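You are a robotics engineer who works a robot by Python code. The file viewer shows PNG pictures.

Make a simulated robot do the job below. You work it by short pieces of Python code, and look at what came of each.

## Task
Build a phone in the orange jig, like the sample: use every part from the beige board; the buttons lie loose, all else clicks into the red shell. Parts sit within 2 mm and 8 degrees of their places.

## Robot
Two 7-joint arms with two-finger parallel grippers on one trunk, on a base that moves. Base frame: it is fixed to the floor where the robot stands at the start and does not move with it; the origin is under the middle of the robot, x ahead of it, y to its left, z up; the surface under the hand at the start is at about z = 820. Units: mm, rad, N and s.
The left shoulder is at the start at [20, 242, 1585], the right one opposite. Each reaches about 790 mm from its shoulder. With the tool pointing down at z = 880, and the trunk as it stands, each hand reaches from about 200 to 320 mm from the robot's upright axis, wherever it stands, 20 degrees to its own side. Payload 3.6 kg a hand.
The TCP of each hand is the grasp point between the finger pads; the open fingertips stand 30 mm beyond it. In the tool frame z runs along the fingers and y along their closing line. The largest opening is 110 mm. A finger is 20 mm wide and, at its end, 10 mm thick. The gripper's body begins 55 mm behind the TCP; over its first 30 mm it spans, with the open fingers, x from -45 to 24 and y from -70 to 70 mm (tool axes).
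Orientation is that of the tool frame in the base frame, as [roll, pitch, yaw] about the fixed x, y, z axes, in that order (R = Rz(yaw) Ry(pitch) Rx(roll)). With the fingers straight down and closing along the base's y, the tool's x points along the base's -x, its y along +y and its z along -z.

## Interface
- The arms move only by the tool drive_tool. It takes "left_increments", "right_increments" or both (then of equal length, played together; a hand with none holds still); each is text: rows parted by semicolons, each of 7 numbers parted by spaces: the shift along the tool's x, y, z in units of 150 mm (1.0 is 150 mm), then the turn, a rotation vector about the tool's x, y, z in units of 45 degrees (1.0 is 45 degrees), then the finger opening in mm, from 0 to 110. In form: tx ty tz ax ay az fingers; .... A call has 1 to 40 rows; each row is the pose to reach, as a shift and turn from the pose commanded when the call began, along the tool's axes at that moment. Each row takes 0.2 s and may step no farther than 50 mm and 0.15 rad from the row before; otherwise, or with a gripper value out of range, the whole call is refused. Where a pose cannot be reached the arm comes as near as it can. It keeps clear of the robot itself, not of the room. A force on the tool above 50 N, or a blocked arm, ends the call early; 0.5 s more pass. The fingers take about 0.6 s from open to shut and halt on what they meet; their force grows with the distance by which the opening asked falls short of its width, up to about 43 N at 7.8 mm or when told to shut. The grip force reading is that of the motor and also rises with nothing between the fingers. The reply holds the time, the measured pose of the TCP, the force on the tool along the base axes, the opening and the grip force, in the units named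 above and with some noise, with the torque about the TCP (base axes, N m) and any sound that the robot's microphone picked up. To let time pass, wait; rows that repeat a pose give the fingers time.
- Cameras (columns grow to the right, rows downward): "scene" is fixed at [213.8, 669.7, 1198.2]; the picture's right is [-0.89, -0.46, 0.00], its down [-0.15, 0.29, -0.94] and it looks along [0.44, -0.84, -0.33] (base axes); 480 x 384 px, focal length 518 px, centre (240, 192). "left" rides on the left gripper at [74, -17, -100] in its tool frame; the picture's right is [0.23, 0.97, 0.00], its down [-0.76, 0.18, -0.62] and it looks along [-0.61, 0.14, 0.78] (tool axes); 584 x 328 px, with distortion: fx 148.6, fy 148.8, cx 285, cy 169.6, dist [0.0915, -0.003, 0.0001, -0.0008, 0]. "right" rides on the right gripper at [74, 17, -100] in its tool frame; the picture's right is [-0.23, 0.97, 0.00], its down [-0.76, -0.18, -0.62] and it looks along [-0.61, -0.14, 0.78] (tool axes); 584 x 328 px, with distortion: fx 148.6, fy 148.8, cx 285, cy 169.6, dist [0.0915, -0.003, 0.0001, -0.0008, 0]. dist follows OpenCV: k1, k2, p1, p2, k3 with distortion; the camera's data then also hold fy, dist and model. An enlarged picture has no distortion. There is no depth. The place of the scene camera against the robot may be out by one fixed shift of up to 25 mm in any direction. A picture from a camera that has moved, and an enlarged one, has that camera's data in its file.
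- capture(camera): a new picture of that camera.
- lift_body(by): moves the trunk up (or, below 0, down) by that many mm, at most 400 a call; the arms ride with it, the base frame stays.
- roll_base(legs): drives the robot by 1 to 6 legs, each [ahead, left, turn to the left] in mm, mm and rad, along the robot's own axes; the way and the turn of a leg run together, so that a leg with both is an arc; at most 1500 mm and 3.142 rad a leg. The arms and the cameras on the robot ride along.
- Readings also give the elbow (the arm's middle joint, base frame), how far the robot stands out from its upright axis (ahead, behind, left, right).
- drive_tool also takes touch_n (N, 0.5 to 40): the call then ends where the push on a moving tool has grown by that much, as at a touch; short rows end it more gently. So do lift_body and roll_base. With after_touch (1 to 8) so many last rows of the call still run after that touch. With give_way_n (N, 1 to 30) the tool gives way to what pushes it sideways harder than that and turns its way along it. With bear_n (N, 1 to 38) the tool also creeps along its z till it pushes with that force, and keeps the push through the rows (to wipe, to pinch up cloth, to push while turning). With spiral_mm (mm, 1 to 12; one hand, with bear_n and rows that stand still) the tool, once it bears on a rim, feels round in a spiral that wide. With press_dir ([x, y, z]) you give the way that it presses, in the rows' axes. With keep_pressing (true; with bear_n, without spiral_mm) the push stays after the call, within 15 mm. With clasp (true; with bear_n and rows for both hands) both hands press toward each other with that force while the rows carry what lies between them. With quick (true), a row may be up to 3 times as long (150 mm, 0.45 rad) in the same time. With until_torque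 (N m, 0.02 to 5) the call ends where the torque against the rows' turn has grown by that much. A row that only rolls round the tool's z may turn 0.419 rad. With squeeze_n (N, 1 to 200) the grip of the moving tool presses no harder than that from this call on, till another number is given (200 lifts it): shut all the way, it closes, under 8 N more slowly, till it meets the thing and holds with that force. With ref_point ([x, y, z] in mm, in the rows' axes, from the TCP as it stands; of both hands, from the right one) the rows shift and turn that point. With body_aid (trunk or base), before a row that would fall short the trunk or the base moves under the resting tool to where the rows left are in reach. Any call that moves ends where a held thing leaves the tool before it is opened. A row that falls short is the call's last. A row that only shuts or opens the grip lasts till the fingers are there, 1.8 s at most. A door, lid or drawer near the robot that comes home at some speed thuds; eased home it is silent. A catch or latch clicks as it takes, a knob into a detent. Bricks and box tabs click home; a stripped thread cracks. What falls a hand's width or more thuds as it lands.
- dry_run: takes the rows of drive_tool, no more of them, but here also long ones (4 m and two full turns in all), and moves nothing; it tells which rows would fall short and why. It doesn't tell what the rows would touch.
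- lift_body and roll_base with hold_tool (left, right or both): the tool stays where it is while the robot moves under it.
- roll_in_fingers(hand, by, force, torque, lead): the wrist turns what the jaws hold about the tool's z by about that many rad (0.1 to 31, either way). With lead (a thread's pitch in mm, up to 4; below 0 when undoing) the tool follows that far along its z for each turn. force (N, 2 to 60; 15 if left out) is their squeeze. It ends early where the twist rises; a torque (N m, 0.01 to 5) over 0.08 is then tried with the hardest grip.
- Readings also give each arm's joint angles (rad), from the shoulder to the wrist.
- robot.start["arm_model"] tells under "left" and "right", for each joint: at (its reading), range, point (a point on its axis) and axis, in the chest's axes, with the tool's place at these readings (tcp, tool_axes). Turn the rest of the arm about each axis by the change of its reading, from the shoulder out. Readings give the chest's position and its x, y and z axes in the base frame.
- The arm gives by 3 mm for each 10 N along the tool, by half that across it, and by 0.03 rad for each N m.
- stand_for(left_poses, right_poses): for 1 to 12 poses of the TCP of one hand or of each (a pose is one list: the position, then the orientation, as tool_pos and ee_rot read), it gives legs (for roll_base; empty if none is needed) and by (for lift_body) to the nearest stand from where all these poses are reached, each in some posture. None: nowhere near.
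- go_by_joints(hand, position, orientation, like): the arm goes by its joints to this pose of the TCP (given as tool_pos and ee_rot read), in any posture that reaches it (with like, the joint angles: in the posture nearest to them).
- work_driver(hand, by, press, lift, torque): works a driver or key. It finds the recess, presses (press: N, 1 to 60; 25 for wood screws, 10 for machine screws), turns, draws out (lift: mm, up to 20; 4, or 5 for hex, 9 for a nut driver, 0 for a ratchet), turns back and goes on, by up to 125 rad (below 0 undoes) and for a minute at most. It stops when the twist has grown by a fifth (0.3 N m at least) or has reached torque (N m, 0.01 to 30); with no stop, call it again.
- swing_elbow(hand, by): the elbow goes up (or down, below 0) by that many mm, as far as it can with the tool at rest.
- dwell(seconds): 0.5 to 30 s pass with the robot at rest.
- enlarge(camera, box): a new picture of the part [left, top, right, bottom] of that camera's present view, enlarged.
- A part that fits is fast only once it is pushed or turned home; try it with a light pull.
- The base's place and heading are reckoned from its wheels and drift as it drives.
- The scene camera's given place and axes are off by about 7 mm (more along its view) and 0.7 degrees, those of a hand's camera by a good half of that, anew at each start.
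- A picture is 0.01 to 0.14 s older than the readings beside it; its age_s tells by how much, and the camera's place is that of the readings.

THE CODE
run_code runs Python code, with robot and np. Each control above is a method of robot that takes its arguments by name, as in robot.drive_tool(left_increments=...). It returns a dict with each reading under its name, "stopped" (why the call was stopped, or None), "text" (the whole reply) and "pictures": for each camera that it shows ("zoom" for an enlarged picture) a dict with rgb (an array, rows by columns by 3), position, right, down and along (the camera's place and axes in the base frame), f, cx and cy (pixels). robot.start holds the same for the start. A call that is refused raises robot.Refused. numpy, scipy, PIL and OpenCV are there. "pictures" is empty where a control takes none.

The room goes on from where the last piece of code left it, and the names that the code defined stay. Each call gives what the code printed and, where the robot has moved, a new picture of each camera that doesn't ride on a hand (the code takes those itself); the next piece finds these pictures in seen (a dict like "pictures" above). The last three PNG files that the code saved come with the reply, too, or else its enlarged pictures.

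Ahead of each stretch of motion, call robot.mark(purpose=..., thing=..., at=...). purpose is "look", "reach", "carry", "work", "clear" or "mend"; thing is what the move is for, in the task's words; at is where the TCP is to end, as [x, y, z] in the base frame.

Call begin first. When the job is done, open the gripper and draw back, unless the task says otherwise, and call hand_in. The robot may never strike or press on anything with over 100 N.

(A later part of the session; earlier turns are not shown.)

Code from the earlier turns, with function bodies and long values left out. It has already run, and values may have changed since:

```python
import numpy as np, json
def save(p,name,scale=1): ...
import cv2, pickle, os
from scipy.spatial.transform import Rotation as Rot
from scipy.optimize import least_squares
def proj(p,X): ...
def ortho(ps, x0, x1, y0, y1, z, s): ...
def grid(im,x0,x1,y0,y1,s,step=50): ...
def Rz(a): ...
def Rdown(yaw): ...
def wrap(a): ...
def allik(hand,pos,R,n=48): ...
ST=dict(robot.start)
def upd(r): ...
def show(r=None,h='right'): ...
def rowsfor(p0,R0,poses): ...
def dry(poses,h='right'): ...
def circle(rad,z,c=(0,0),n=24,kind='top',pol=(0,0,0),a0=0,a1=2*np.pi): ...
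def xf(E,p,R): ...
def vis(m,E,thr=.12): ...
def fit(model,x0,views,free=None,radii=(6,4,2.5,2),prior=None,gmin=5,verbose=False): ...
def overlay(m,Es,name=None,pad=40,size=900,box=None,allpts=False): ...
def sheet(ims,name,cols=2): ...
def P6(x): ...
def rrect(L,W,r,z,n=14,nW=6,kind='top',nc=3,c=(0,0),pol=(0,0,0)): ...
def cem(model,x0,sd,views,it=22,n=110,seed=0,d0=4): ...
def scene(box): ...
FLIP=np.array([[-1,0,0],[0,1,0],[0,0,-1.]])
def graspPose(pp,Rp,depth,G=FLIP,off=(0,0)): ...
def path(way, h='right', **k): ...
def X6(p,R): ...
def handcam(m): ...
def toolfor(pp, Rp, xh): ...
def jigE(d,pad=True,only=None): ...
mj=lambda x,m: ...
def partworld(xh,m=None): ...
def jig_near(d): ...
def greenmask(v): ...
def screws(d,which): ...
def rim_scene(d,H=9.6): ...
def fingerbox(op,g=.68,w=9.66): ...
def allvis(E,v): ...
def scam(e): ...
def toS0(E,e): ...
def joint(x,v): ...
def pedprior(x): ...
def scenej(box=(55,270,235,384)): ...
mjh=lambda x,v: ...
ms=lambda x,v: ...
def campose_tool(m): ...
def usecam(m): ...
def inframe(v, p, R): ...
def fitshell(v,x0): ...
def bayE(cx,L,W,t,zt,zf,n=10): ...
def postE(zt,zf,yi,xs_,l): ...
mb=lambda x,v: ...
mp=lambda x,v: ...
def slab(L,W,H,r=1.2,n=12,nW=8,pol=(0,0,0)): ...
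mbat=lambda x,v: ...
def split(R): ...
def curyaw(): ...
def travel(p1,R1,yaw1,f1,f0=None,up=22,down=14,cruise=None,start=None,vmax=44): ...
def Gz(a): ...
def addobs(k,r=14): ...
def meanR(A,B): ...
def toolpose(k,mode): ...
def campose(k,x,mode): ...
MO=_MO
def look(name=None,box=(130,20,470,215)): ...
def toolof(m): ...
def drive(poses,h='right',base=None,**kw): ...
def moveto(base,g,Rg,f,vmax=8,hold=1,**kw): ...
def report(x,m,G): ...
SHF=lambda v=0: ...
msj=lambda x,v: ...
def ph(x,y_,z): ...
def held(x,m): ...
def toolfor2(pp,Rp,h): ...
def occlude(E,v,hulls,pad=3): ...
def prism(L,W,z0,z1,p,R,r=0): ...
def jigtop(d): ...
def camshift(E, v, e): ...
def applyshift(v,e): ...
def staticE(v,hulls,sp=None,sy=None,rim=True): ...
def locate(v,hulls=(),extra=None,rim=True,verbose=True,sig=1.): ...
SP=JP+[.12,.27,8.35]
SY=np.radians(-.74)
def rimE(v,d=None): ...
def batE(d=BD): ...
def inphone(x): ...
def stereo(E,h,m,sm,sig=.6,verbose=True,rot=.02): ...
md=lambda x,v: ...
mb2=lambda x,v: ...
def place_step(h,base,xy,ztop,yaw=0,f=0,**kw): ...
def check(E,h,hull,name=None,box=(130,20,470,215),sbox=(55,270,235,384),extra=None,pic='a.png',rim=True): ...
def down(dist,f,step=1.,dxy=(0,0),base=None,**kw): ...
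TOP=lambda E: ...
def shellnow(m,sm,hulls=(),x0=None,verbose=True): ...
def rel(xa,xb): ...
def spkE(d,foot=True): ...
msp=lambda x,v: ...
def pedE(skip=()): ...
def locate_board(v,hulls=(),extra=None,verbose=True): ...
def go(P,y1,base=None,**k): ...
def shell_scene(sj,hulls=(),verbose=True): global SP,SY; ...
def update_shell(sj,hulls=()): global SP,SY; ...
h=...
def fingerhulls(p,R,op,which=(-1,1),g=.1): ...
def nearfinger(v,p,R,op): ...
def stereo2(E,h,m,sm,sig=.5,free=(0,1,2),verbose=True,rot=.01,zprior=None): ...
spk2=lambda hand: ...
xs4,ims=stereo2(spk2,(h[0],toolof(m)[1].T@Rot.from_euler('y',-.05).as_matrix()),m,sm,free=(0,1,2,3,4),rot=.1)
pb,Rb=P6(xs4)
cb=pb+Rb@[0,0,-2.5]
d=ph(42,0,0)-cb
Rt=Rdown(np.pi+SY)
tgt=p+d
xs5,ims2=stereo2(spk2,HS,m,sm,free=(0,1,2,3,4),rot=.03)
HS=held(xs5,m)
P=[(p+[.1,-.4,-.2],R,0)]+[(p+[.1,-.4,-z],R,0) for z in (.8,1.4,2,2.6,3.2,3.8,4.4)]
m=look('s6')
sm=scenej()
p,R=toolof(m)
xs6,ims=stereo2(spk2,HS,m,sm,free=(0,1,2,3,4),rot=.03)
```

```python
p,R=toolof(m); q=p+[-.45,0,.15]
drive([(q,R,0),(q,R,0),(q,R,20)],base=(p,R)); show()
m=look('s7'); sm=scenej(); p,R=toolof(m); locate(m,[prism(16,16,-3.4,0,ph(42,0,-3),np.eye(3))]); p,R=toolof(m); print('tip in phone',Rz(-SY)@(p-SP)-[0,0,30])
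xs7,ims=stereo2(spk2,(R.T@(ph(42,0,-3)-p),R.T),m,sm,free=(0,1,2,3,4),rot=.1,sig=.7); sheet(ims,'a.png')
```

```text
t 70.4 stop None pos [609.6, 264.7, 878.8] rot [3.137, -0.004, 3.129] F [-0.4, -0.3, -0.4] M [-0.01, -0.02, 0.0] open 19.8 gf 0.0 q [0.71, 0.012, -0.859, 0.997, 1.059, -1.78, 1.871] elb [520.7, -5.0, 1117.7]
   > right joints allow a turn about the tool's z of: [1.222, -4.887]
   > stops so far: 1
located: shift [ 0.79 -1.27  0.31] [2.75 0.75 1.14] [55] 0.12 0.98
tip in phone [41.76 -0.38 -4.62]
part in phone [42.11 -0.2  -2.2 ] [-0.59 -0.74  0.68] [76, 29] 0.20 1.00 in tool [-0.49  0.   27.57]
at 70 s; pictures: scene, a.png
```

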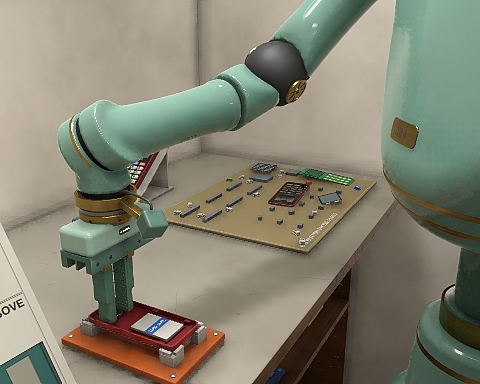

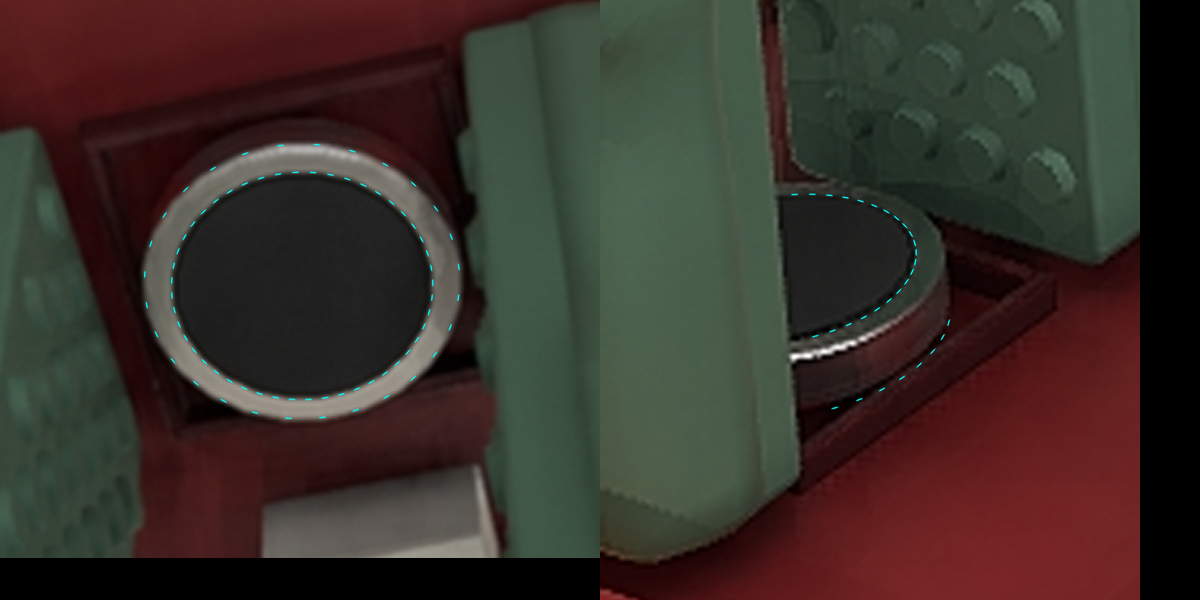

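```python
p,R=toolof(m); c=ph(42,0,0); top=np.array([c[0],c[1],SP[2]-2.2+30.8])
robot.mark(purpose='work',thing='speaker',at=(top-[0,0,1]).round(1).tolist())
drive([(p+[0,0,3.5],R,20),(top+[0,0,3],R,20),(top+[0,0,3],R,0)],base=(p,R)); show()
EST=(top+[0,0,3],R)
down(8.4,0,.7,base=EST,touch_n=9); show()
m=look('s8'); p,R=toolof(m); locate(m); p,R=toolof(m); print('tip in phone',Rz(-SY)@(p-SP)-[0,0,30])
sm=scenej(); overlay(sm,xf(spk2(False),ph(42,0,-3.15),np.eye(3)),'a.png',size=700,pad=100);
```

```text
t 72.6 stop None pos [611.0, 263.5, 884.7] rot [3.136, 0.003, 3.13] F [0.1, -0.1, 0.3] M [0.01, 0.01, -0.03] open 0.0 gf 32.9 q [0.709, 0.019, -0.853, 1.028, 1.065, -1.808, 1.89] elb [526.7, -9.3, 1121.1]
   > right joints allow a turn about the tool's z of: [1.222, -4.887]
   > stops so far: 1
t 75.4 stop None pos [611.5, 265.1, 880.8] rot [3.134, 0.004, 3.13] F [0.8, 0.1, 8.0] M [-0.02, -0.02, 0.0] open 0.0 gf 32.8 q [0.71, 0.012, -0.857, 1.002, 1.051, -1.78, 1.873] elb [520.6, -9.8, 1124.0]
   > right joints allow a turn about the tool's z of: [1.222, -4.887]
   > heard: snap
   > stops so far: 1
located: shift [-0.13 -0.5  -0.36] [0.56 3.98 0.81] [87] 0.16 1.00
tip in phone [42.57  0.75 -2.85]
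at 75 s; pictures: scene, a.png
```

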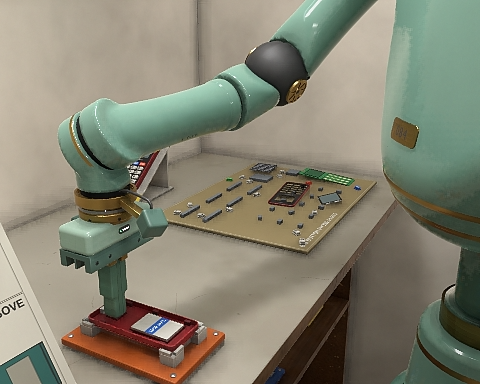

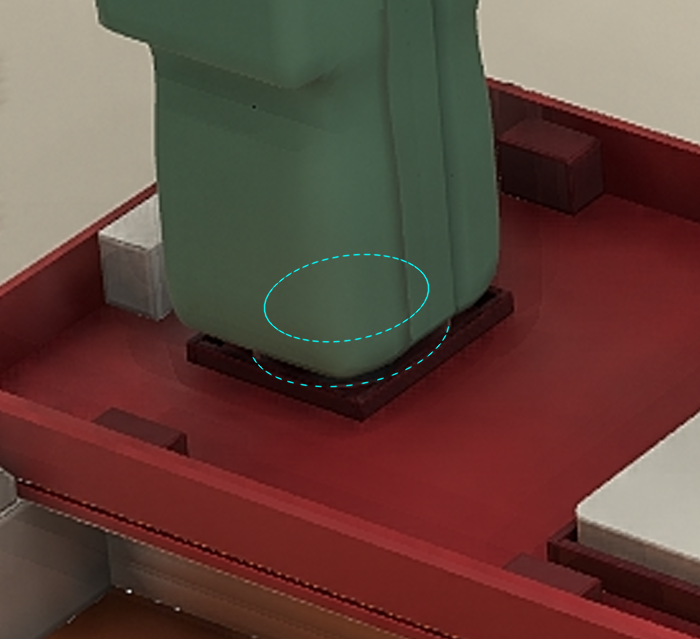

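```python
SB=scene([230,150,390,250]); MO['sceneB']=SB
b=(500,670,-510,-410)
sheet([np.array(grid(ortho(MO['start'],*b,838,5),*b,5,10)),np.array(grid(ortho(SB,*b,838,5),*b,5,10))],'a.png')
```

```text
at 75 s; pictures: a.png
```

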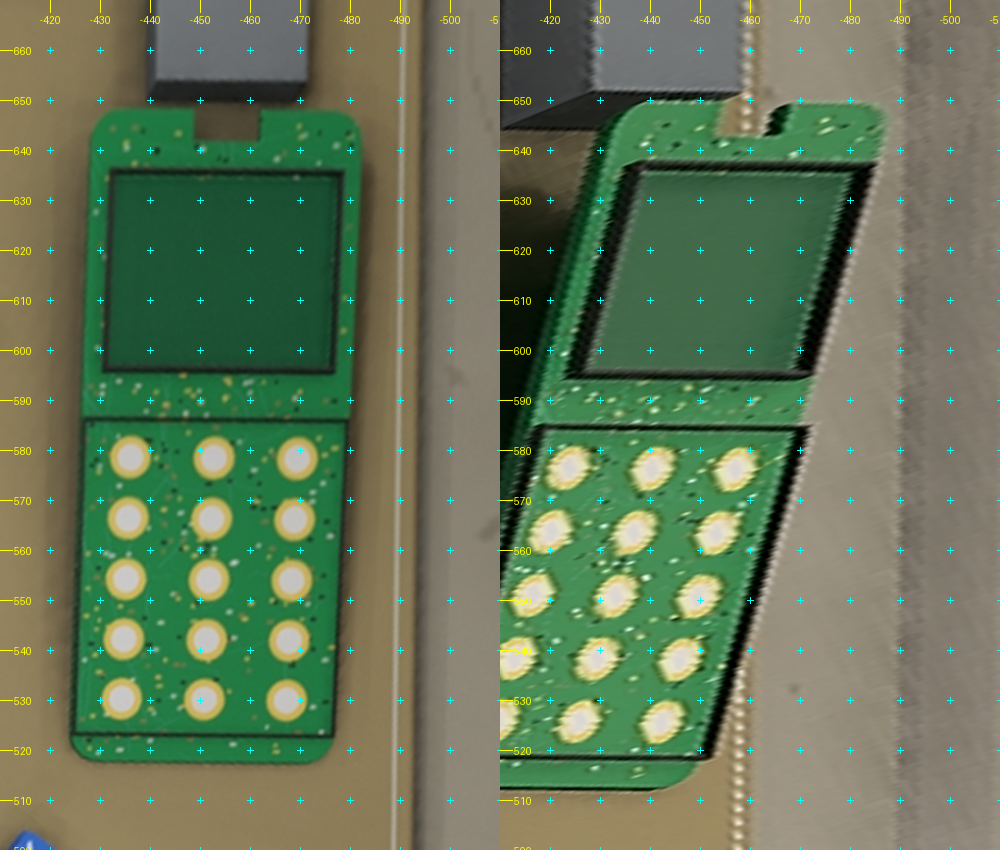

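```python
def pcbE(d,pads=True,foot=False):
    L,W,r,cx,px,py,pr=d
    o=rrect(L,W,r,0,n=22,nW=10,nc=3,pol=(1,0,.6)); 
    o=o[~((o[:,0]>L/2-1)&(abs(o[:,1])<8))]
    o=o[~((abs(o[:,1])>W/2-.6)&(o[:,0]<5)&(o[:,0]>-60))]
    E=[o]
    if pads: E+=[circle(pr,0,(cx+px*i,py*j),n=10,pol=(-1,-.3,-.3)) for i in range(-2,3) for j in(-1,0,1)]
    return np.vstack(E)
mpcb=lambda x,v: xf(pcbE(x[6:13]),*P6(x))
PV=[MO['start'],SB]
for v in PV: v['mask']=None
xpcb=cem(mpcb,[580.5,-453,834.5,0,np.radians(-5.4),np.radians(-1.5),126,54,5.5,-28,12,16.5,4],[1,1,.8,.02,.01,.006,.5,.3,0,.5,.05,.1,0],PV,it=22,n=110,d0=4)
xpcb,info=fit(mpcb,xpcb,PV,radii=(3,2,1.5),verbose=True); print(np.degrees(xpcb[3:6]))
sheet([overlay(v,mpcb(xpcb,v),size=800,pad=15) for v in PV],'a.png')
```

```text
[ 583.74 -454.29  833.83    0.     -0.1    -0.01  126.43   54.79    7.31  -26.77   11.82   16.88    4.03] {'n': array([185, 181]), 'med': np.float64(0.15), 'inl': np.float64(1.0), 'sd': array([0.07, 0.04, 0.04, 0.  , 0.  , 0.  , 0.16, 0.19, 0.32, 0.07, 0.02, 0.03, 0.02])}
[ 0.09 -5.68 -0.43]
at 75 s; pictures: a.png
```

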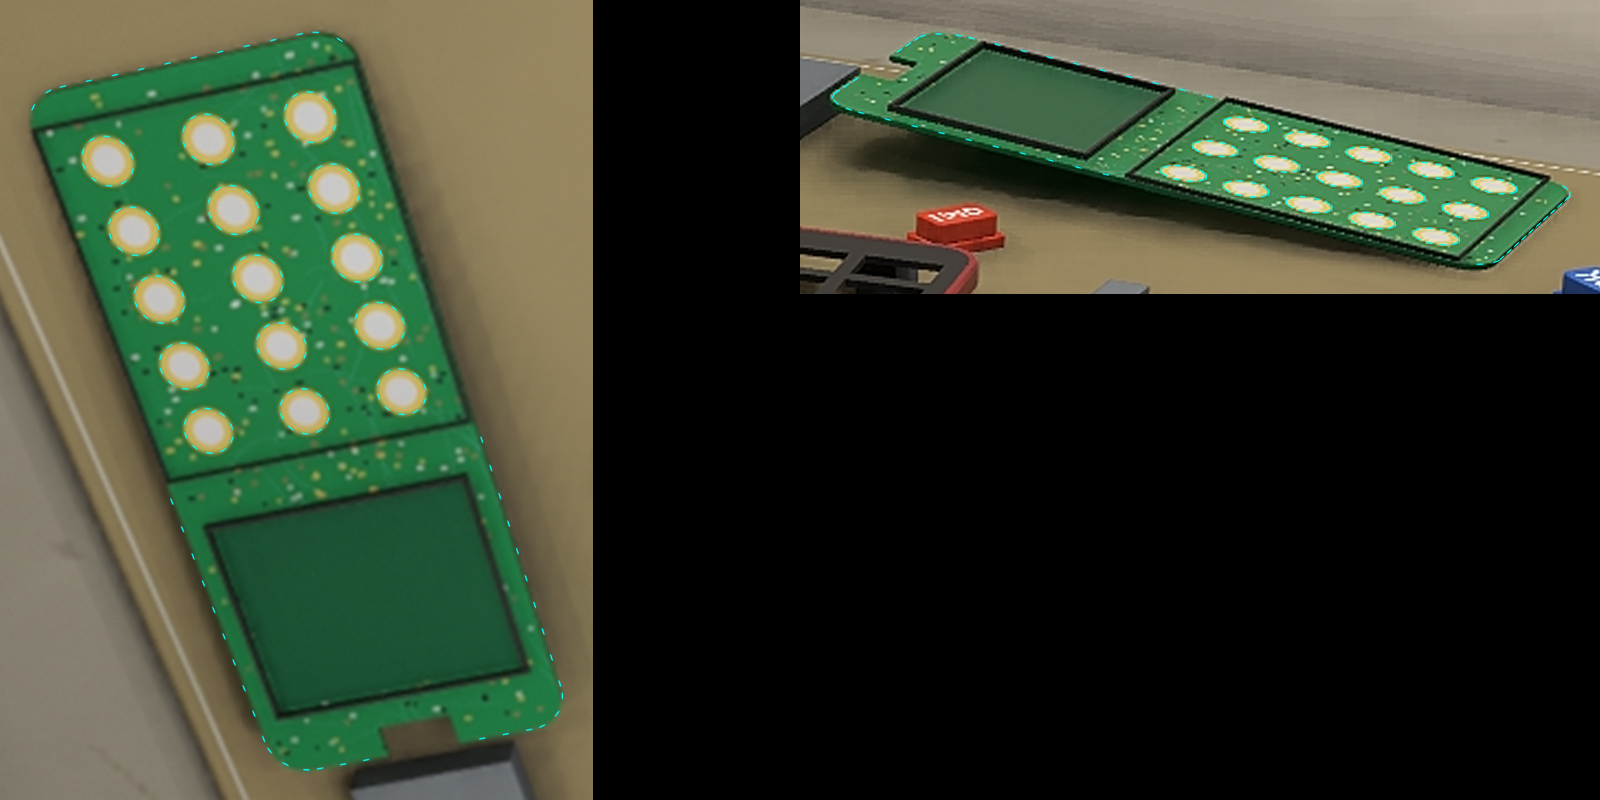

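```python
JOFF=np.array([.7,-.6,1.5])
PD=xpcb[6:13].copy(); PD[:3]=[126,54,6]
pp,Rp=P6(xpcb); g,Rg=graspPose(pp,Rp,1.4)
base=(top+[0,0,3-8.4]-JOFF,EST[1])
robot.mark(purpose='reach',thing='circuit board',at=g.round(1).tolist())
P,y1=travel(g+Rp[:,2]*14,Rg,np.pi,62,f0=0,up=34,down=18,start=base); print(len(P))
if go(P,y1,base=base,squeeze_n=200): show()
m=look('p1',box=(60,0,540,215)); p,R=toolof(m); print('tool',p,'aim',g+Rp[:,2]*14)
sj=scenej(); update_shell(sj)
md=lambda x,v: xf(np.vstack([circle(6.55,0,n=48,pol=(1,1,1))]),ph(42,0,x[0]),np.eye(3))
z=cem(md,[-2.8],[.6],[sj],it=8,n=40); z,info=fit(md,z,[sj],radii=(2,1.5),verbose=True)
x1=cem(mpcb,np.r_[xpcb[:6],PD],[.8,.8,.8,.003,.003,.003]+[0]*7,[m],it=12,n=70,d0=5)
m['mask']=None
x1,info=fit(lambda x,v: occlude(mpcb(x,v),v,fingerhulls(p,R,62)),x1,[m],free=range(6),radii=(4,3,2),verbose=True); print(np.degrees(x1[3:6]))
overlay(m,mpcb(x1,m),'a.png',size=1200,pad=120); overlay(sj,md(z,0),'b.png',size=500,pad=60);
```

```text
21
t 80.4 stop None pos [575.8, -455.3, 880.9] rot [3.142, 0.108, 3.133] F [0.1, 0.1, 0.3] M [0.01, 0.02, 0.02] open 62.1 gf 0.2 q [1.122, 1.763, -2.541, 1.59, -0.846, 0.037, 2.868] elb [505.6, -423.7, 1352.1]
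   > right joints allow a turn about the tool's z of: [2.269, -6.283]
   > stops so far: 1
tool [ 576.14 -455.07  880.84] aim [ 579.52 -454.32  876.22]
shell in jig [-0.24 -0.24  8.35] -0.14
[-3.4] {'n': array([48]), 'med': np.float64(0.58), 'inl': np.float64(0.83), 'sd': array([0.05])}
[ 583.01 -454.6   833.13   -0.02   -0.12   -0.02  126.     54.      6.    -26.77   11.82   16.88    4.03] {'n': array([71]), 'med': np.float64(0.34), 'inl': np.float64(0.82), 'sd': array([0.08, 0.04, 0.16, 0.01, 0.  , 0.  ])}
[-1.   -7.11 -0.89]
at 80 s; pictures: scene, a.png, b.png
```

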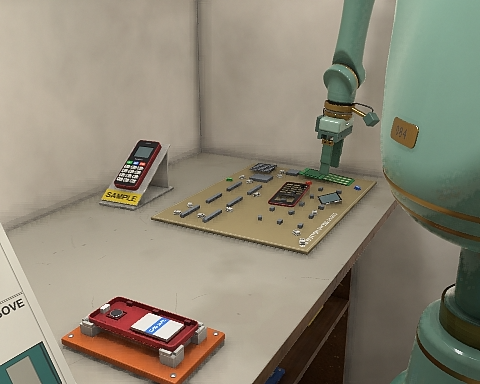

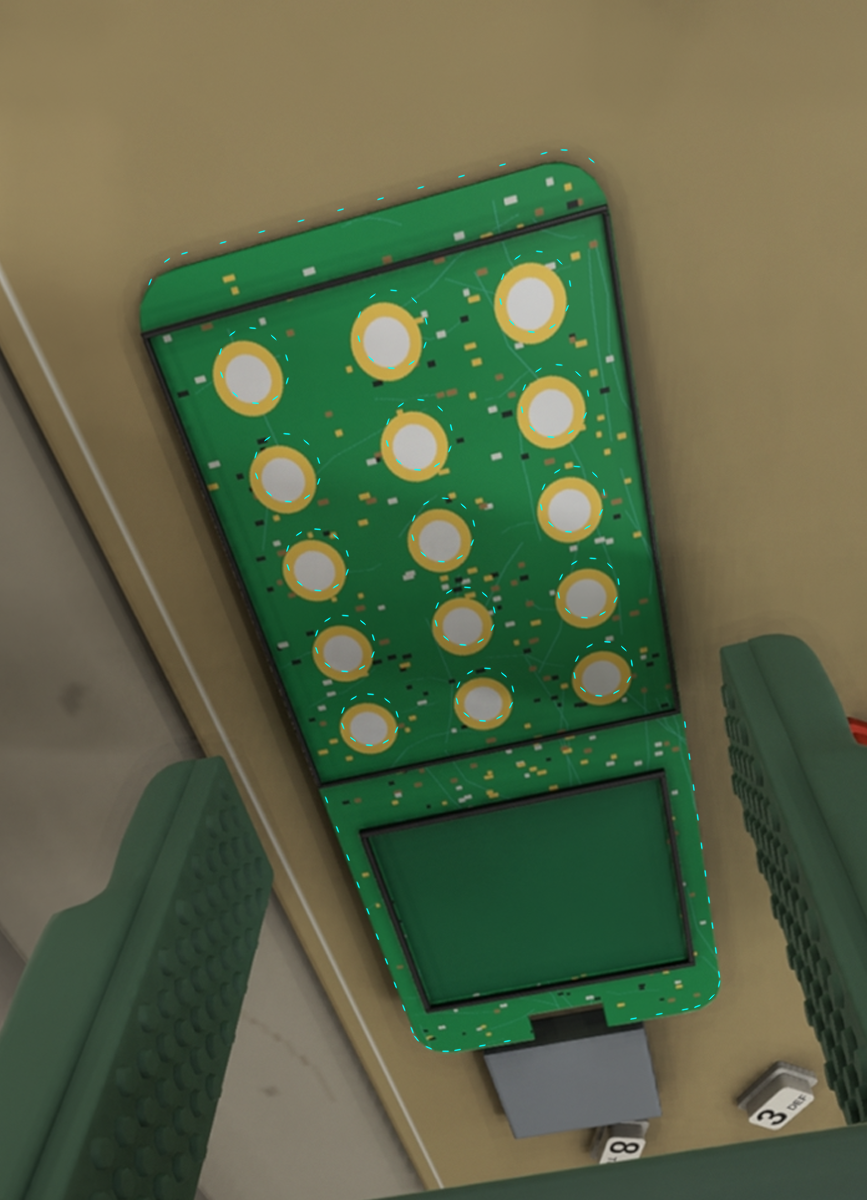

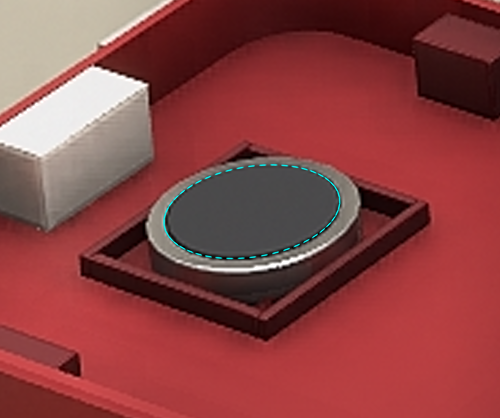

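```python
CH=np.array(ST['chest position']); RCH=np.array(ST['chest axes']).T; print(CH,RCH[:,0])
def family(p,R,n=36):
    Q,E=allik('right',RCH.T@(p-CH),RCH.T@R,n); return Q,E@RCH.T+CH
Q,E=family(g+Rp[:,2]*14,Rg,72)
for q,e in zip(Q,E):
    if e[1]<-330 and e[2]>1130 and q[5]<0: print(q,e.round())
print(dry(path([(g,Rg,62)])))
```

```text
[ 206.9   39.  1355.2] [ 0.81  0.58 -0.04]
[ 1.99  1.42  2.54  1.57 -1.46 -0.34 -2.31] [ 575. -377. 1344.]
[ 2.29  1.46  2.31  1.57 -1.54 -0.27 -2.32] [ 563. -387. 1347.]
[ 2.87  1.49  1.8   1.57 -1.64 -0.2  -2.32] [ 550. -398. 1349.]
[-1.12  0.72  0.63  1.57  1.45 -0.99  0.32] [ 333. -437. 1243.]
[-1.07  0.67  0.66  1.57  1.43 -1.06  0.3 ] [ 324. -431. 1230.]
[-1.02  0.63  0.7   1.57  1.41 -1.13  0.29] [ 316. -424. 1217.]
[-0.98  0.58  0.73  1.57  1.4  -1.19  0.28] [ 310. -416. 1204.]
[-0.93  0.54  0.77  1.57  1.38 -1.26  0.26] [ 305. -407. 1191.]
[-0.88  0.5   0.81  1.57  1.36 -1.33  0.25] [ 300. -397. 1178.]
[-0.83  0.46  0.85  1.57  1.34 -1.39  0.23] [ 298. -387. 1166.]
[-0.78  0.42  0.9   1.57  1.32 -1.46  0.21] [ 296. -376. 1153.]
[-0.73  0.38  0.94  1.57  1.29 -1.52  0.2 ] [ 296. -365. 1141.]
[-0.85  1.68 -0.83  1.57 -1.54 -0.27 -2.32] [ 563. -387. 1347.]
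[-0.28  1.65 -1.35  1.57 -1.64 -0.2  -2.32] [ 550. -398. 1349.]
[ 0.46  1.66 -2.02  1.57 -1.8  -0.12 -2.25] [ 537. -407. 1350.]
[ 0.93  1.69 -2.41  1.57 -2.25 -0.06 -1.89] [ 522. -416. 1350.]
[ 1.98  2.37 -2.55  1.57  1.47 -0.92  0.33] [ 343. -442. 1255.]
[ 2.03  2.42 -2.52  1.57  1.45 -0.99  0.32] [ 333. -437. 1243.]
[ 2.07  2.47 -2.48  1.57  1.43 -1.06  0.3 ] [ 324. -431. 1230.]
[ 2.12  2.51 -2.45  1.57  1.41 -1.13  0.29] [ 316. -424. 1217.]
[ 2.17  2.56 -2.41  1.57  1.4  -1.19  0.28] [ 310. -416. 1204.]
every row is in reach
at 80 s; pictures: scene
```

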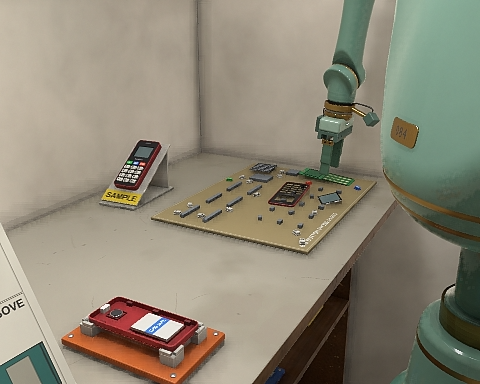

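```python
upd(robot.dwell(seconds=.5)); show()
m=look('p2',box=(60,0,540,215)); p,R=toolof(m); print('tool',p,'aim',g+Rp[:,2]*14,np.degrees(Rot.from_matrix(R@Rg.T).as_rotvec())); m['mask']=None
def padcenters(v,x,d):
    # bright pad centres by centroid, for a robust start
    L,W,r,cx,px,py,pr=d; pp,Rp=P6(x); X=np.array([(cx+px*i,py*j,0) for i in range(-2,3) for j in(-1,0,1)])
    uv=proj(v,X@Rp.T+pp); f=v['rgb'].astype(int); k=((f[...,0]>f[...,1]*.85)&(f[...,0]>110)).astype(np.uint8)
    n,lab,stt,cen=cv2.connectedComponentsWithStats(k); out=[]
    for x_,u in zip(X,uv):
        i=lab[int(u[1]),int(u[0])] if 0<=u[0]<k.shape[1] and 0<=u[1]<k.shape[0] else 0
        if i and 300<stt[i,4]<9000: out.append((x_,cen[i]))
    return out
def fitpcb(v,x0,fingers=True,verbose=True,views=None):
    p,R=toolof(v); x0=np.r_[x0[:6],PD]; pc=padcenters(v,x0,PD)
    s=least_squares(lambda y: np.r_[(proj(v,np.array([a for a,b in pc])@P6(y)[1].T+y[:3])-np.array([b for a,b in pc])).ravel(),(y[3:]-x0[3:6])/.003,(y[:3]-x0[:3])/3],x0[:6],loss='soft_l1')
    md=lambda x,w: occlude(mpcb(x,w),w,fingerhulls(p,R,v['op']))
    x,info=fit(md,np.r_[s.x,PD],views or [v],free=range(6),radii=(4,3,2,1.5))
    if verbose: print(len(pc),x[:3],np.degrees(x[3:6]),info['n'],'%.2f %.2f'%(info['med'],info['inl']))
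    return x
x1=fitpcb(m,xpcb); report(x1,m,FLIP)
z,info=fit(lambda x,w: occlude(mpcb(x,w),w,fingerhulls(p,R,62)),x1,[m],free=[0,1,2,3,4,5,6,7,8,9,10,12],radii=(3,2,1.5),verbose=True)
overlay(m,mpcb(z,m),'a.png',size=1100,pad=30)
pt,Rt=toolfor2(ph(0,0,10),Rz(SY),(np.array([0,0,28.6]),FLIP.T))
P,y1=travel(pt,Rt,np.pi,0,up=20,down=12); print(len(P),dry(P))
```

```text
t 80.9 stop None pos [576.0, -455.3, 881.0] rot [3.142, 0.108, 3.133] F [0.1, -0.7, -0.1] M [0.01, 0.01, 0.02] open 62.1 gf 0.0 q [1.117, 1.761, -2.538, 1.59, -0.845, 0.035, 2.868] elb [505.6, -423.7, 1352.1]
   > stops so far: 1
tool [ 576.32 -455.05  880.92] aim [ 579.52 -454.32  876.22] [-0.15 -0.49 -0.11]
15 [ 583.63 -455.02  834.32] [ 0.07 -5.84 -0.5 ] [186] 0.19 1.00
part in tool [-2.26  0.15 47.11] deg [-0.14  0.33 -0.03]
[ 583.55 -455.02  834.24    0.     -0.11   -0.01  125.78   53.98    6.04  -26.62   11.83   16.88    4.06] {'n': array([187]), 'med': np.float64(0.1), 'inl': np.float64(1.0), 'sd': array([0.2 , 0.02, 0.14, 0.  , 0.  , 0.  , 0.37, 0.13, 0.16, 0.16, 0.02, 0.01])}
20 every row is in reach
at 81 s; pictures: scene, a.png
```

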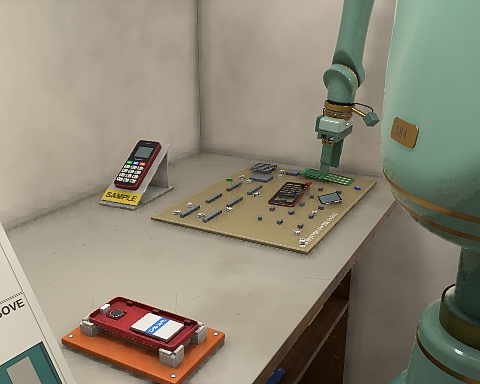

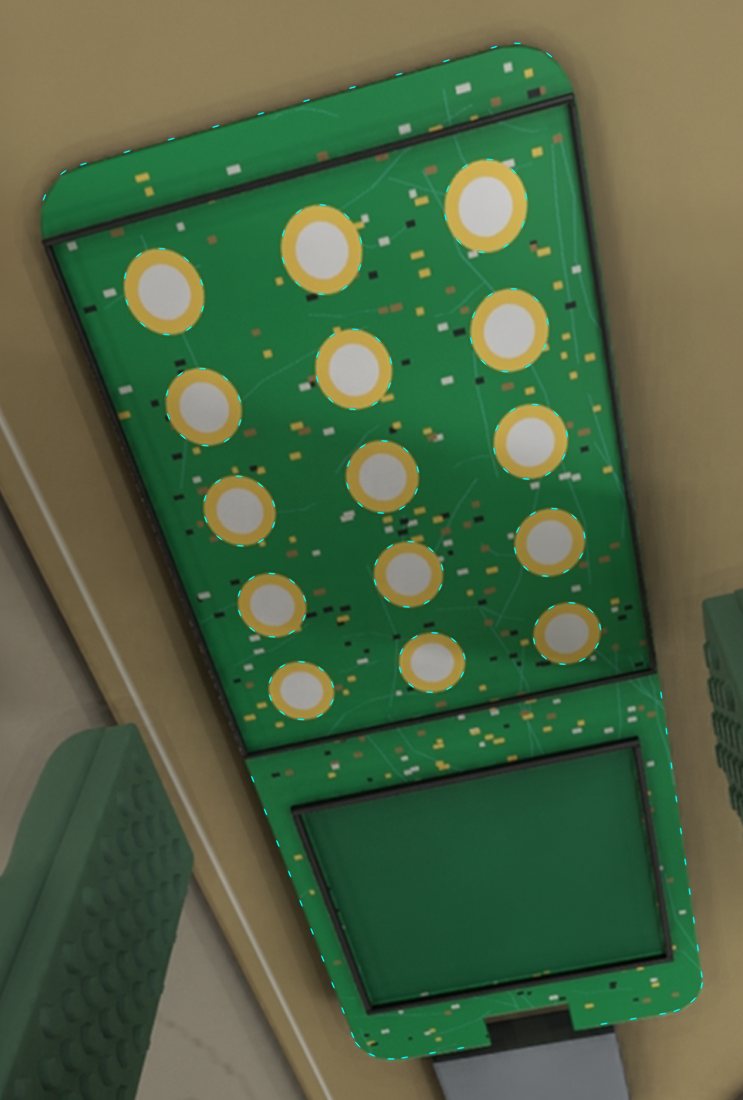

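```python
PD=z[6:13].copy(); x1=z
pp,Rp=P6(x1); g,Rg=graspPose(pp,Rp,1.3)
moveto(toolof(m),g,Rg,62,vmax=8); show()
m=look('p3',box=(60,0,540,215)); m['mask']=None
x2=fitpcb(m,x1); t,a=report(x2,m,FLIP)
overlay(m,mpcb(x2,m),'a.png',size=700,pad=90);
```

```text
t 84.3 stop None pos [580.8, -454.6, 862.6] rot [3.139, 0.099, 3.132] F [-0.1, 0.0, 0.4] M [0.0, 0.01, 0.01] open 62.1 gf 0.1 q [0.742, 1.604, -2.313, 1.506, 1.265, 0.143, 0.85] elb [538.8, -405.3, 1332.0]
   > right joints allow a turn about the tool's z of: [2.094, -4.014]
   > stops so far: 1
15 [ 584.57 -454.34  834.41] [ 0.07 -5.9  -0.57] [187] 0.14 1.00
part in tool [-0.46 -0.06 28.2 ] deg [ 0.04 -0.21 -0.02]
at 84 s; pictures: scene, a.png
```

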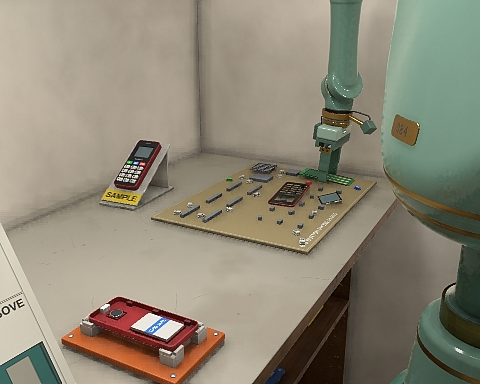

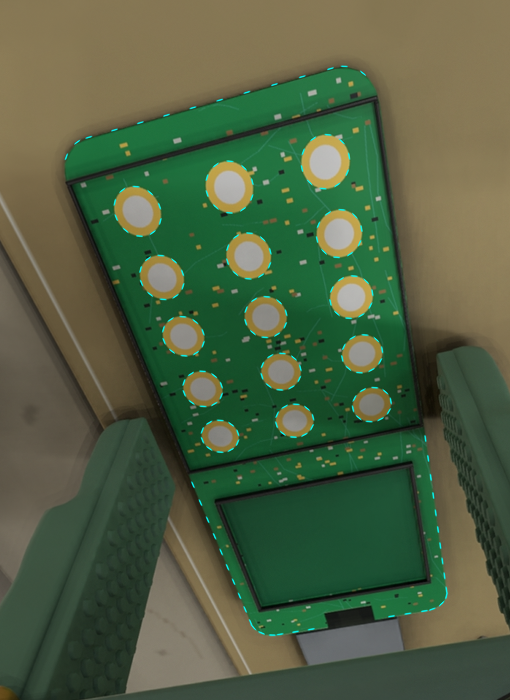

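```python
base=toolof(m)
P,y1=travel(pt,Rt,np.pi,0,up=30,down=12,start=base); print(len(P),robot.dry_run(right_increments=rowsfor(*base,P))['text'])
r=robot.dry_run(right_increments=rowsfor(*base,P)); print({k:v for k,v in r.items() if k!='pictures'})
q0=np.array(ST['right_joint angles'])
for name,(pp_,RR) in dict(here=base,up30=(base[0]+[0,0,30],base[1]),jig=(pt+[0,0,15],Rt)).items():
    Q,E=family(pp_,RR,48); print(name)
    for q,e in zip(Q,E):
        if -2.5<q[2]<-.3 and q[1]<1.9 and q[0]>-.5: print('   ',q,e.round())
```

```text
20 every row is in reach
{'stopped': None, 'text': 'every row is in reach', 'every row is in reach': ''}
here
up30
    [-0.01  1.7  -1.59  1.61 -1.71 -0.17 -2.28] [ 546. -401. 1365.]
    [ 0.62  1.72 -2.12  1.61 -2.23 -0.07 -1.9 ] [ 525. -415. 1366.]
    [ 1.01  1.78 -2.41  1.61  2.14 -0.08 -0.06] [ 502. -427. 1363.]
    [-0.01  1.7  -1.59  1.61  1.34  0.17  0.78] [ 546. -401. 1365.]
    [ 0.62  1.72 -2.12  1.61  0.88  0.07  1.21] [ 525. -415. 1366.]
jig
    [ 1.54 -0.09 -2.5   1.21  2.13 -0.81  2.02] [ 586.   70. 1311.]
    [ 1.5  -0.04 -2.39  1.21  2.02 -0.9   2.08] [ 595.   58. 1299.]
    [ 1.45  0.01 -2.28  1.21  1.93 -0.99  2.13] [ 601.   47. 1285.]
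    [ 1.39  0.06 -2.17  1.21  1.85 -1.08  2.16] [ 605.   35. 1270.]
    [ 1.33  0.09 -2.06  1.21  1.78 -1.18  2.18] [ 607.   24. 1254.]
    [ 1.26  0.12 -1.94  1.21  1.71 -1.27  2.2 ] [ 606.   14. 1238.]
    [ 1.19  0.15 -1.82  1.21  1.65 -1.36  2.21] [ 604.    5. 1221.]
    [ 1.12  0.16 -1.7   1.21  1.59 -1.45  2.21] [ 599.   -3. 1205.]
    [ 1.05  0.16 -1.58  1.21  1.53 -1.54  2.21] [ 591.  -10. 1188.]
    [ 0.98  0.16 -1.46  1.21  1.47 -1.63  2.21] [ 582.  -15. 1172.]
    [ 0.9   0.15 -1.34  1.21  1.4  -1.71  2.19] [ 571.  -19. 1157.]
    [ 0.84  0.13 -1.22  1.21  1.34 -1.79  2.17] [ 558.  -22. 1143.]
    [ 0.77  0.1  -1.1   1.21  1.27 -1.86  2.15] [ 544.  -22. 1130.]
    [ 0.71  0.06 -0.99  1.21  1.2  -1.92  2.12] [ 528.  -22. 1119.]
    [ 0.65  0.02 -0.88  1.21  1.12 -1.98  2.08] [ 512.  -19. 1109.]
    [ 0.6  -0.03 -0.77  1.21  1.03 -2.02  2.03] [ 495.  -16. 1102.]
    [ 0.55 -0.08 -0.66  1.21  0.94 -2.06  1.98] [ 477.  -10. 1096.]
    [ 0.51 -0.14 -0.56  1.21  0.84 -2.08  1.91] [ 459.   -4. 1092.]
    [ 0.47 -0.21 -0.45  1.21  0.73 -2.09  1.84] [ 442.    4. 1091.]
    [ 0.44 -0.27 -0.35  1.21  0.61 -2.08  1.76] [ 425.   13. 1092.]
    [ 1.54 -0.09 -2.5   1.21 -1.44  0.81 -1.54] [ 586.   70. 1311.]
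    [ 1.5  -0.04 -2.39  1.21 -1.59  0.9  -1.53] [ 595.   58. 1299.]
    [ 1.45  0.01 -2.28  1.21 -1.74  0.99 -1.54] [ 601.   47. 1285.]
    [ 1.39  0.06 -2.17  1.21 -1.87  1.08 -1.57] [ 605.   35. 1270.]
    [ 1.33  0.09 -2.06  1.21 -2.01  1.18 -1.6 ] [ 607.   24. 1254.]
    [ 1.26  0.12 -1.94  1.21 -2.14  1.27 -1.65] [ 606.   14. 1238.]
    [ 1.19  0.15 -1.82  1.21 -2.26  1.36 -1.7 ] [ 604.    5. 1221.]
    [ 1.12  0.16 -1.7   1.21 -2.39  1.45 -1.77] [ 599.   -3. 1205.]
    [ 1.05  0.16 -1.58  1.21 -2.52  1.54 -1.83] [ 591.  -10. 1188.]
    [ 0.98  0.16 -1.46  1.21 -2.65  1.63 -1.91] [ 582.  -15. 1172.]
    [ 0.9   0.15 -1.34  1.21 -2.78  1.71 -1.99] [ 571.  -19. 1157.]
    [ 0.6  -0.03 -0.77  1.21  2.83  2.02 -2.46] [ 495.  -16. 1102.]
    [ 0.55 -0.08 -0.66  1.21  2.69  2.06 -2.55] [ 477.  -10. 1096.]
    [ 0.51 -0.14 -0.56  1.21  2.57  2.08 -2.64] [ 459.   -4. 1092.]
    [ 0.47 -0.21 -0.45  1.21  2.45  2.09 -2.72] [ 442.    4. 1091.]
    [ 0.44 -0.27 -0.35  1.21  2.34  2.08 -2.79] [ 425.   13. 1092.]
at 84 s; pictures: scene
```

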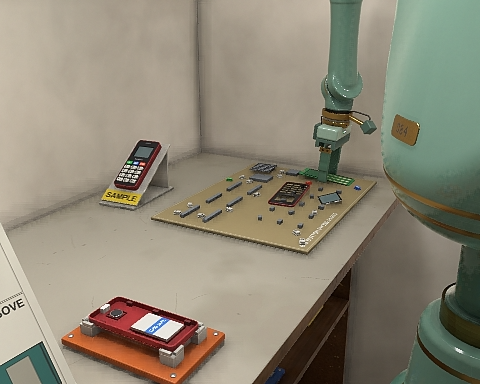

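```python
p,R=base; q=p-R[:,2]*.55
drive([(q,R,62),(q,R,0)],base=base,squeeze_n=14); show(); print(ST['chest position'])
m=look('p4',box=(60,0,540,215)); m['mask']=None
x3=fitpcb(m,x2); t,a=report(x3,m,FLIP); HP=held(x3,m)
overlay(m,mpcb(x3,m),'a.png',size=700,pad=90);
```

```text
t 85.4 stop None pos [580.7, -455.1, 863.7] rot [3.141, 0.099, 3.132] F [0.4, -0.7, 0.2] M [0.01, -0.04, -0.03] open 53.6 gf 11.6 q [0.742, 1.606, -2.307, 1.506, 1.248, 0.14, 0.867] elb [540.5, -403.7, 1336.7]
   > right joints allow a turn about the tool's z of: [2.094, -4.014]
   > stops so far: 1
[207.6, 41.1, 1356.9]
15 [ 583.74 -454.89  835.28] [-0.48 -5.86 -0.66] [184] 0.14 1.00
part in tool [ 0.45 -0.29 27.8 ] deg [ 0.54 -0.13  0.14]
at 85 s; pictures: scene, a.png
```

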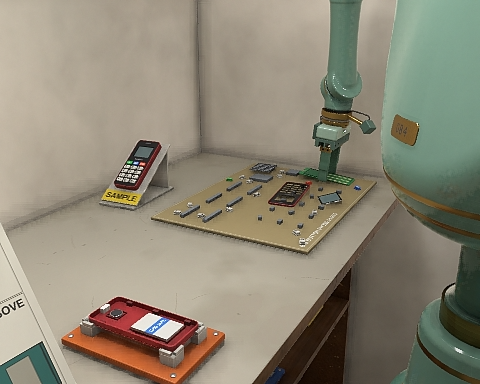

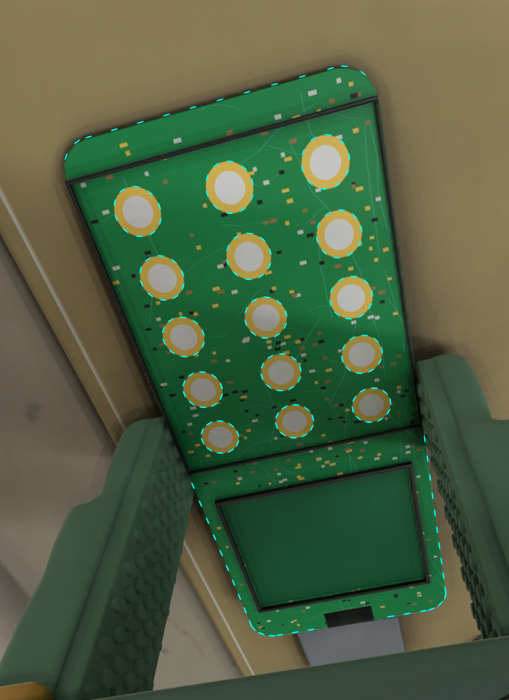

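```python
base=toolof(m); base=(base[0]+JOFF,base[1])
pt,Rt=toolfor2(ph(0,0,10),Rz(SY),HP)
robot.mark(purpose='carry',thing='circuit board',at=(pt-[0,0,8]).round(1).tolist())
P,y1=travel(pt,Rt,np.pi,0,up=30,down=14,start=base,vmax=40); print(len(P),pt)
if go(P,y1,base=base): show(); print(ST['chest position'])
m=look('p5',box=(130,0,470,215)); sm=scenej(); print(toolof(m)[0])
save(m,'a.png',.55); save(sm,'b.png',1)
```

```text
22 [569.7  263.98 890.81]
t 90.5 stop None pos [570.0, 265.6, 889.9] rot [3.128, 0.003, 3.129] F [0.6, 0.2, -0.7] M [-0.01, 0.0, -0.01] open 53.6 gf 12.3 q [1.136, 0.136, -1.796, 1.161, 1.59, -1.33, 2.171] elb [595.0, 5.7, 1209.2]
   > right joints allow a turn about the tool's z of: [0.873, -5.061]
   > stops so far: 1
[205.5, 40.4, 1358.1]
[570.99 265.62 889.64]
at 90 s; pictures: scene, a.png, b.png
```

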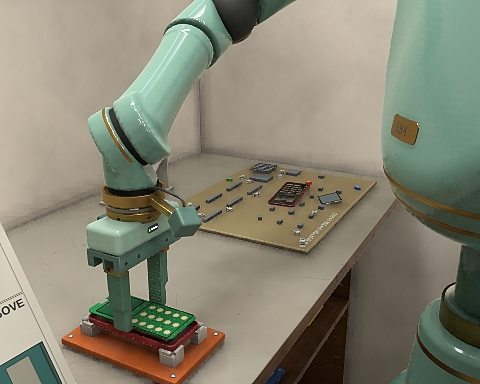

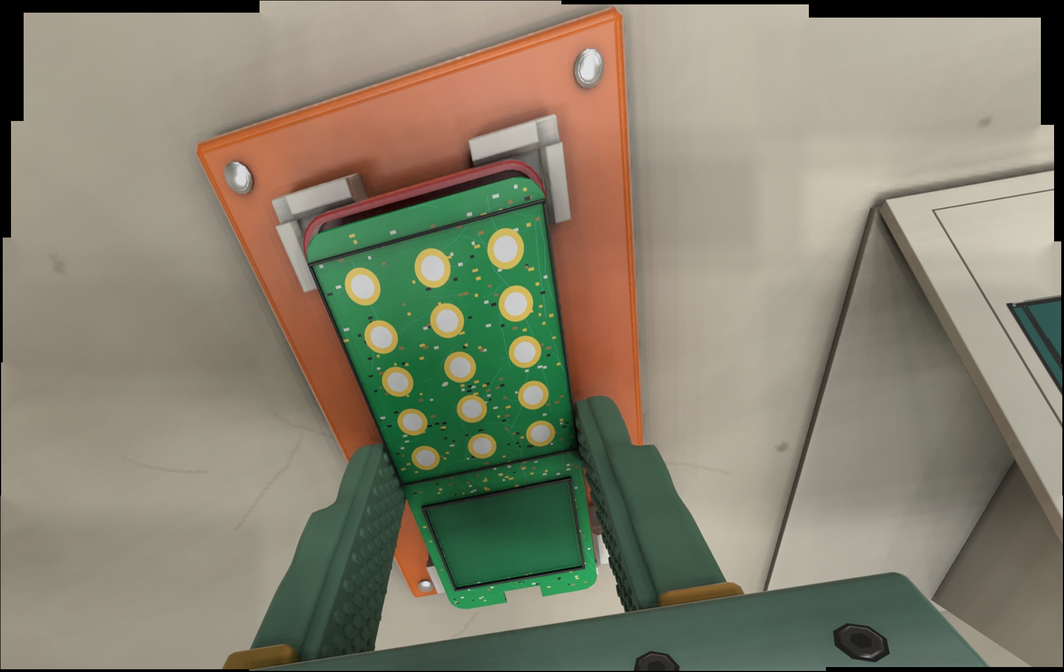

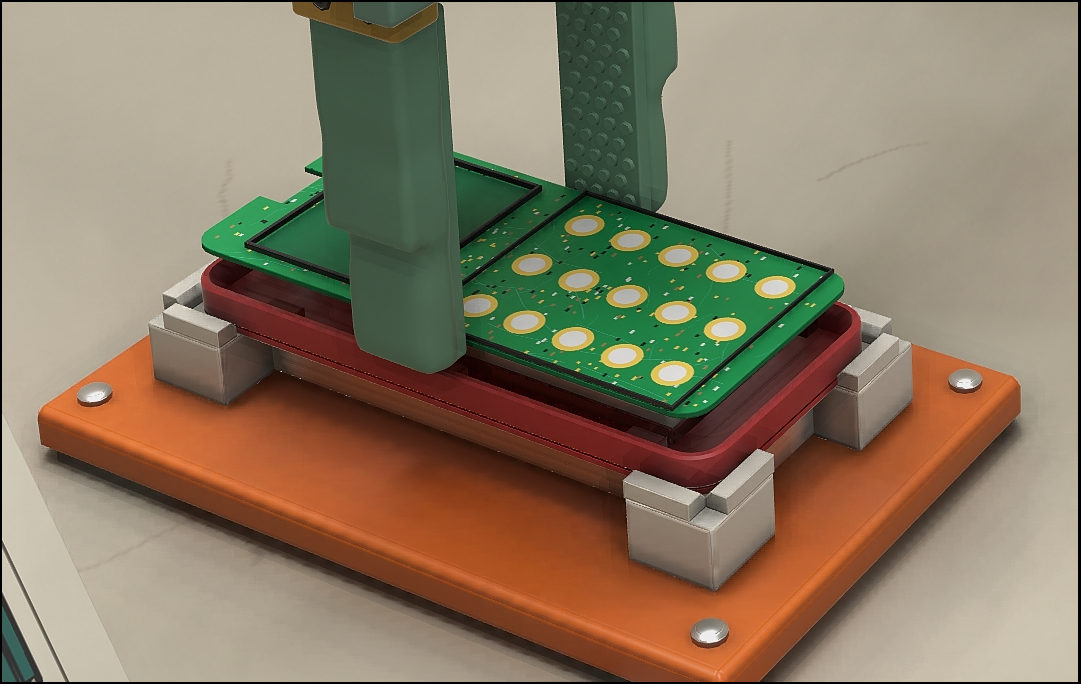

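```python
def jointfit(Efun,h,hull,m,sm,d0=(),dfree=False,extra=None,rim=True,free=(0,1,2,3,4,5),sig=.5,init=None,verbose=True,rot=.02,size=750,pad=40):
    # Efun(d,is_hand) -> edges of the held part; fits hand camera (6) and part (6) together
    m['mask']=None; sm['mask']=None; op=m['op']; p,R=toolof(m); d0=np.array(d0,float)
    fh=fingerhulls(p,R,op,g=-.6); S=staticE(m,[prism(*hull,p+R@h[0],R@h[1])]+fh,rim=rim)
    if extra is not None: S=np.vstack([S,occlude(extra,m,[prism(*hull,p+R@h[0],R@h[1])]+fh)])
    rail=proj(m,np.array([[23,-40,-55.],[23,40,-55]])@R.T+p); uv=proj(m,S[:,:3]); S=S[np.cross(rail[1]-rail[0],uv-rail[0])<-6*np.linalg.norm(rail[1]-rail[0])]
    S=S[vis(m,S)[0]]
    ms=lambda e,v: camshift(S,v,e)
    e=cem(ms,np.zeros(6),[1,1,1,0,0,0],[m],it=10,n=60,d0=5)
    e,i0=fit(ms,e,[m],radii=(4,3,2),prior=lambda e:np.r_[e[:3]/2,e[3:]/.003]); applyshift(m,e); e0=e
    p,R=toolof(m); x0=X6(p+R@h[0],R@h[1]) if init is None else init(m)
    oc={id(m):nearfinger(m,p,R,op),id(sm):nearfinger(sm,p,R,op)}
    def part(x,v): return occlude(xf(Efun(x[12:],v is m),*P6(x)),v,oc[id(v)],pad=2)
    x=np.r_[x0[:6],np.zeros(6),d0]
    if sig: x=cem(part,x,np.r_[sig,sig,sig,0,0,.003*(5 in free),np.zeros(6+len(d0))],[m,sm],it=10,n=60,d0=3)
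    def md(x,v): return camshift(np.vstack([part(x,v),S]),v,x[6:12]) if v is m else part(x,v)
    fr=list(free)+list(range(6,12))+([12+i for i in dfree] if dfree else [])
    x,info=fit(md,x,[m,sm],free=fr,radii=(3,2,1.5),prior=lambda x:np.r_[(x[6:9]+e0[:3])/2,(x[9:12]+e0[3:])/.003,wrap(x[3:5]-x0[3:5])/rot,wrap(x[5]-x0[5])/.2])
    applyshift(m,x[6:12]); m['E']=S
    if verbose:
        a,b=inphone(x); print('part in phone',a,b,info['n'],'%.2f %.2f'%(info['med'],info['inl']),'| in tool',held(x,m)[0],'| cam',e0[:3]+x[6:9],(e0[3:]+x[9:12])*1e3,x[12:] if dfree else '')
    ims=[overlay(v,part(x,v),size=size,pad=pad) for v in(m,sm)]
    return x,held(x,m),ims
Ep=lambda d,hand: pcbE(d)
pinit=lambda m: fitpcb(m,X6(toolof(m)[0]+toolof(m)[1]@HP[0],toolof(m)[1]@HP[1]),verbose=False)
x5,HP5,ims=jointfit(Ep,HP,(126,54,-1.6,1.2),m,sm,PD,dfree=[0,1,3,4,5,6],init=pinit,rim=False); sheet(ims,'a.png')
```

```text
part in phone [0.14 0.97 8.71] [ 0.28  0.09 -0.12] [279, 168] 0.13 1.00 | in tool [ 0.8  -0.23 27.58] | cam [-0.83 -0.92 -0.28] [0.19 0.8  0.5 ] [126.28  53.92   6.04 -26.58  11.8   16.82   4.04]
at 90 s; pictures: a.png
```

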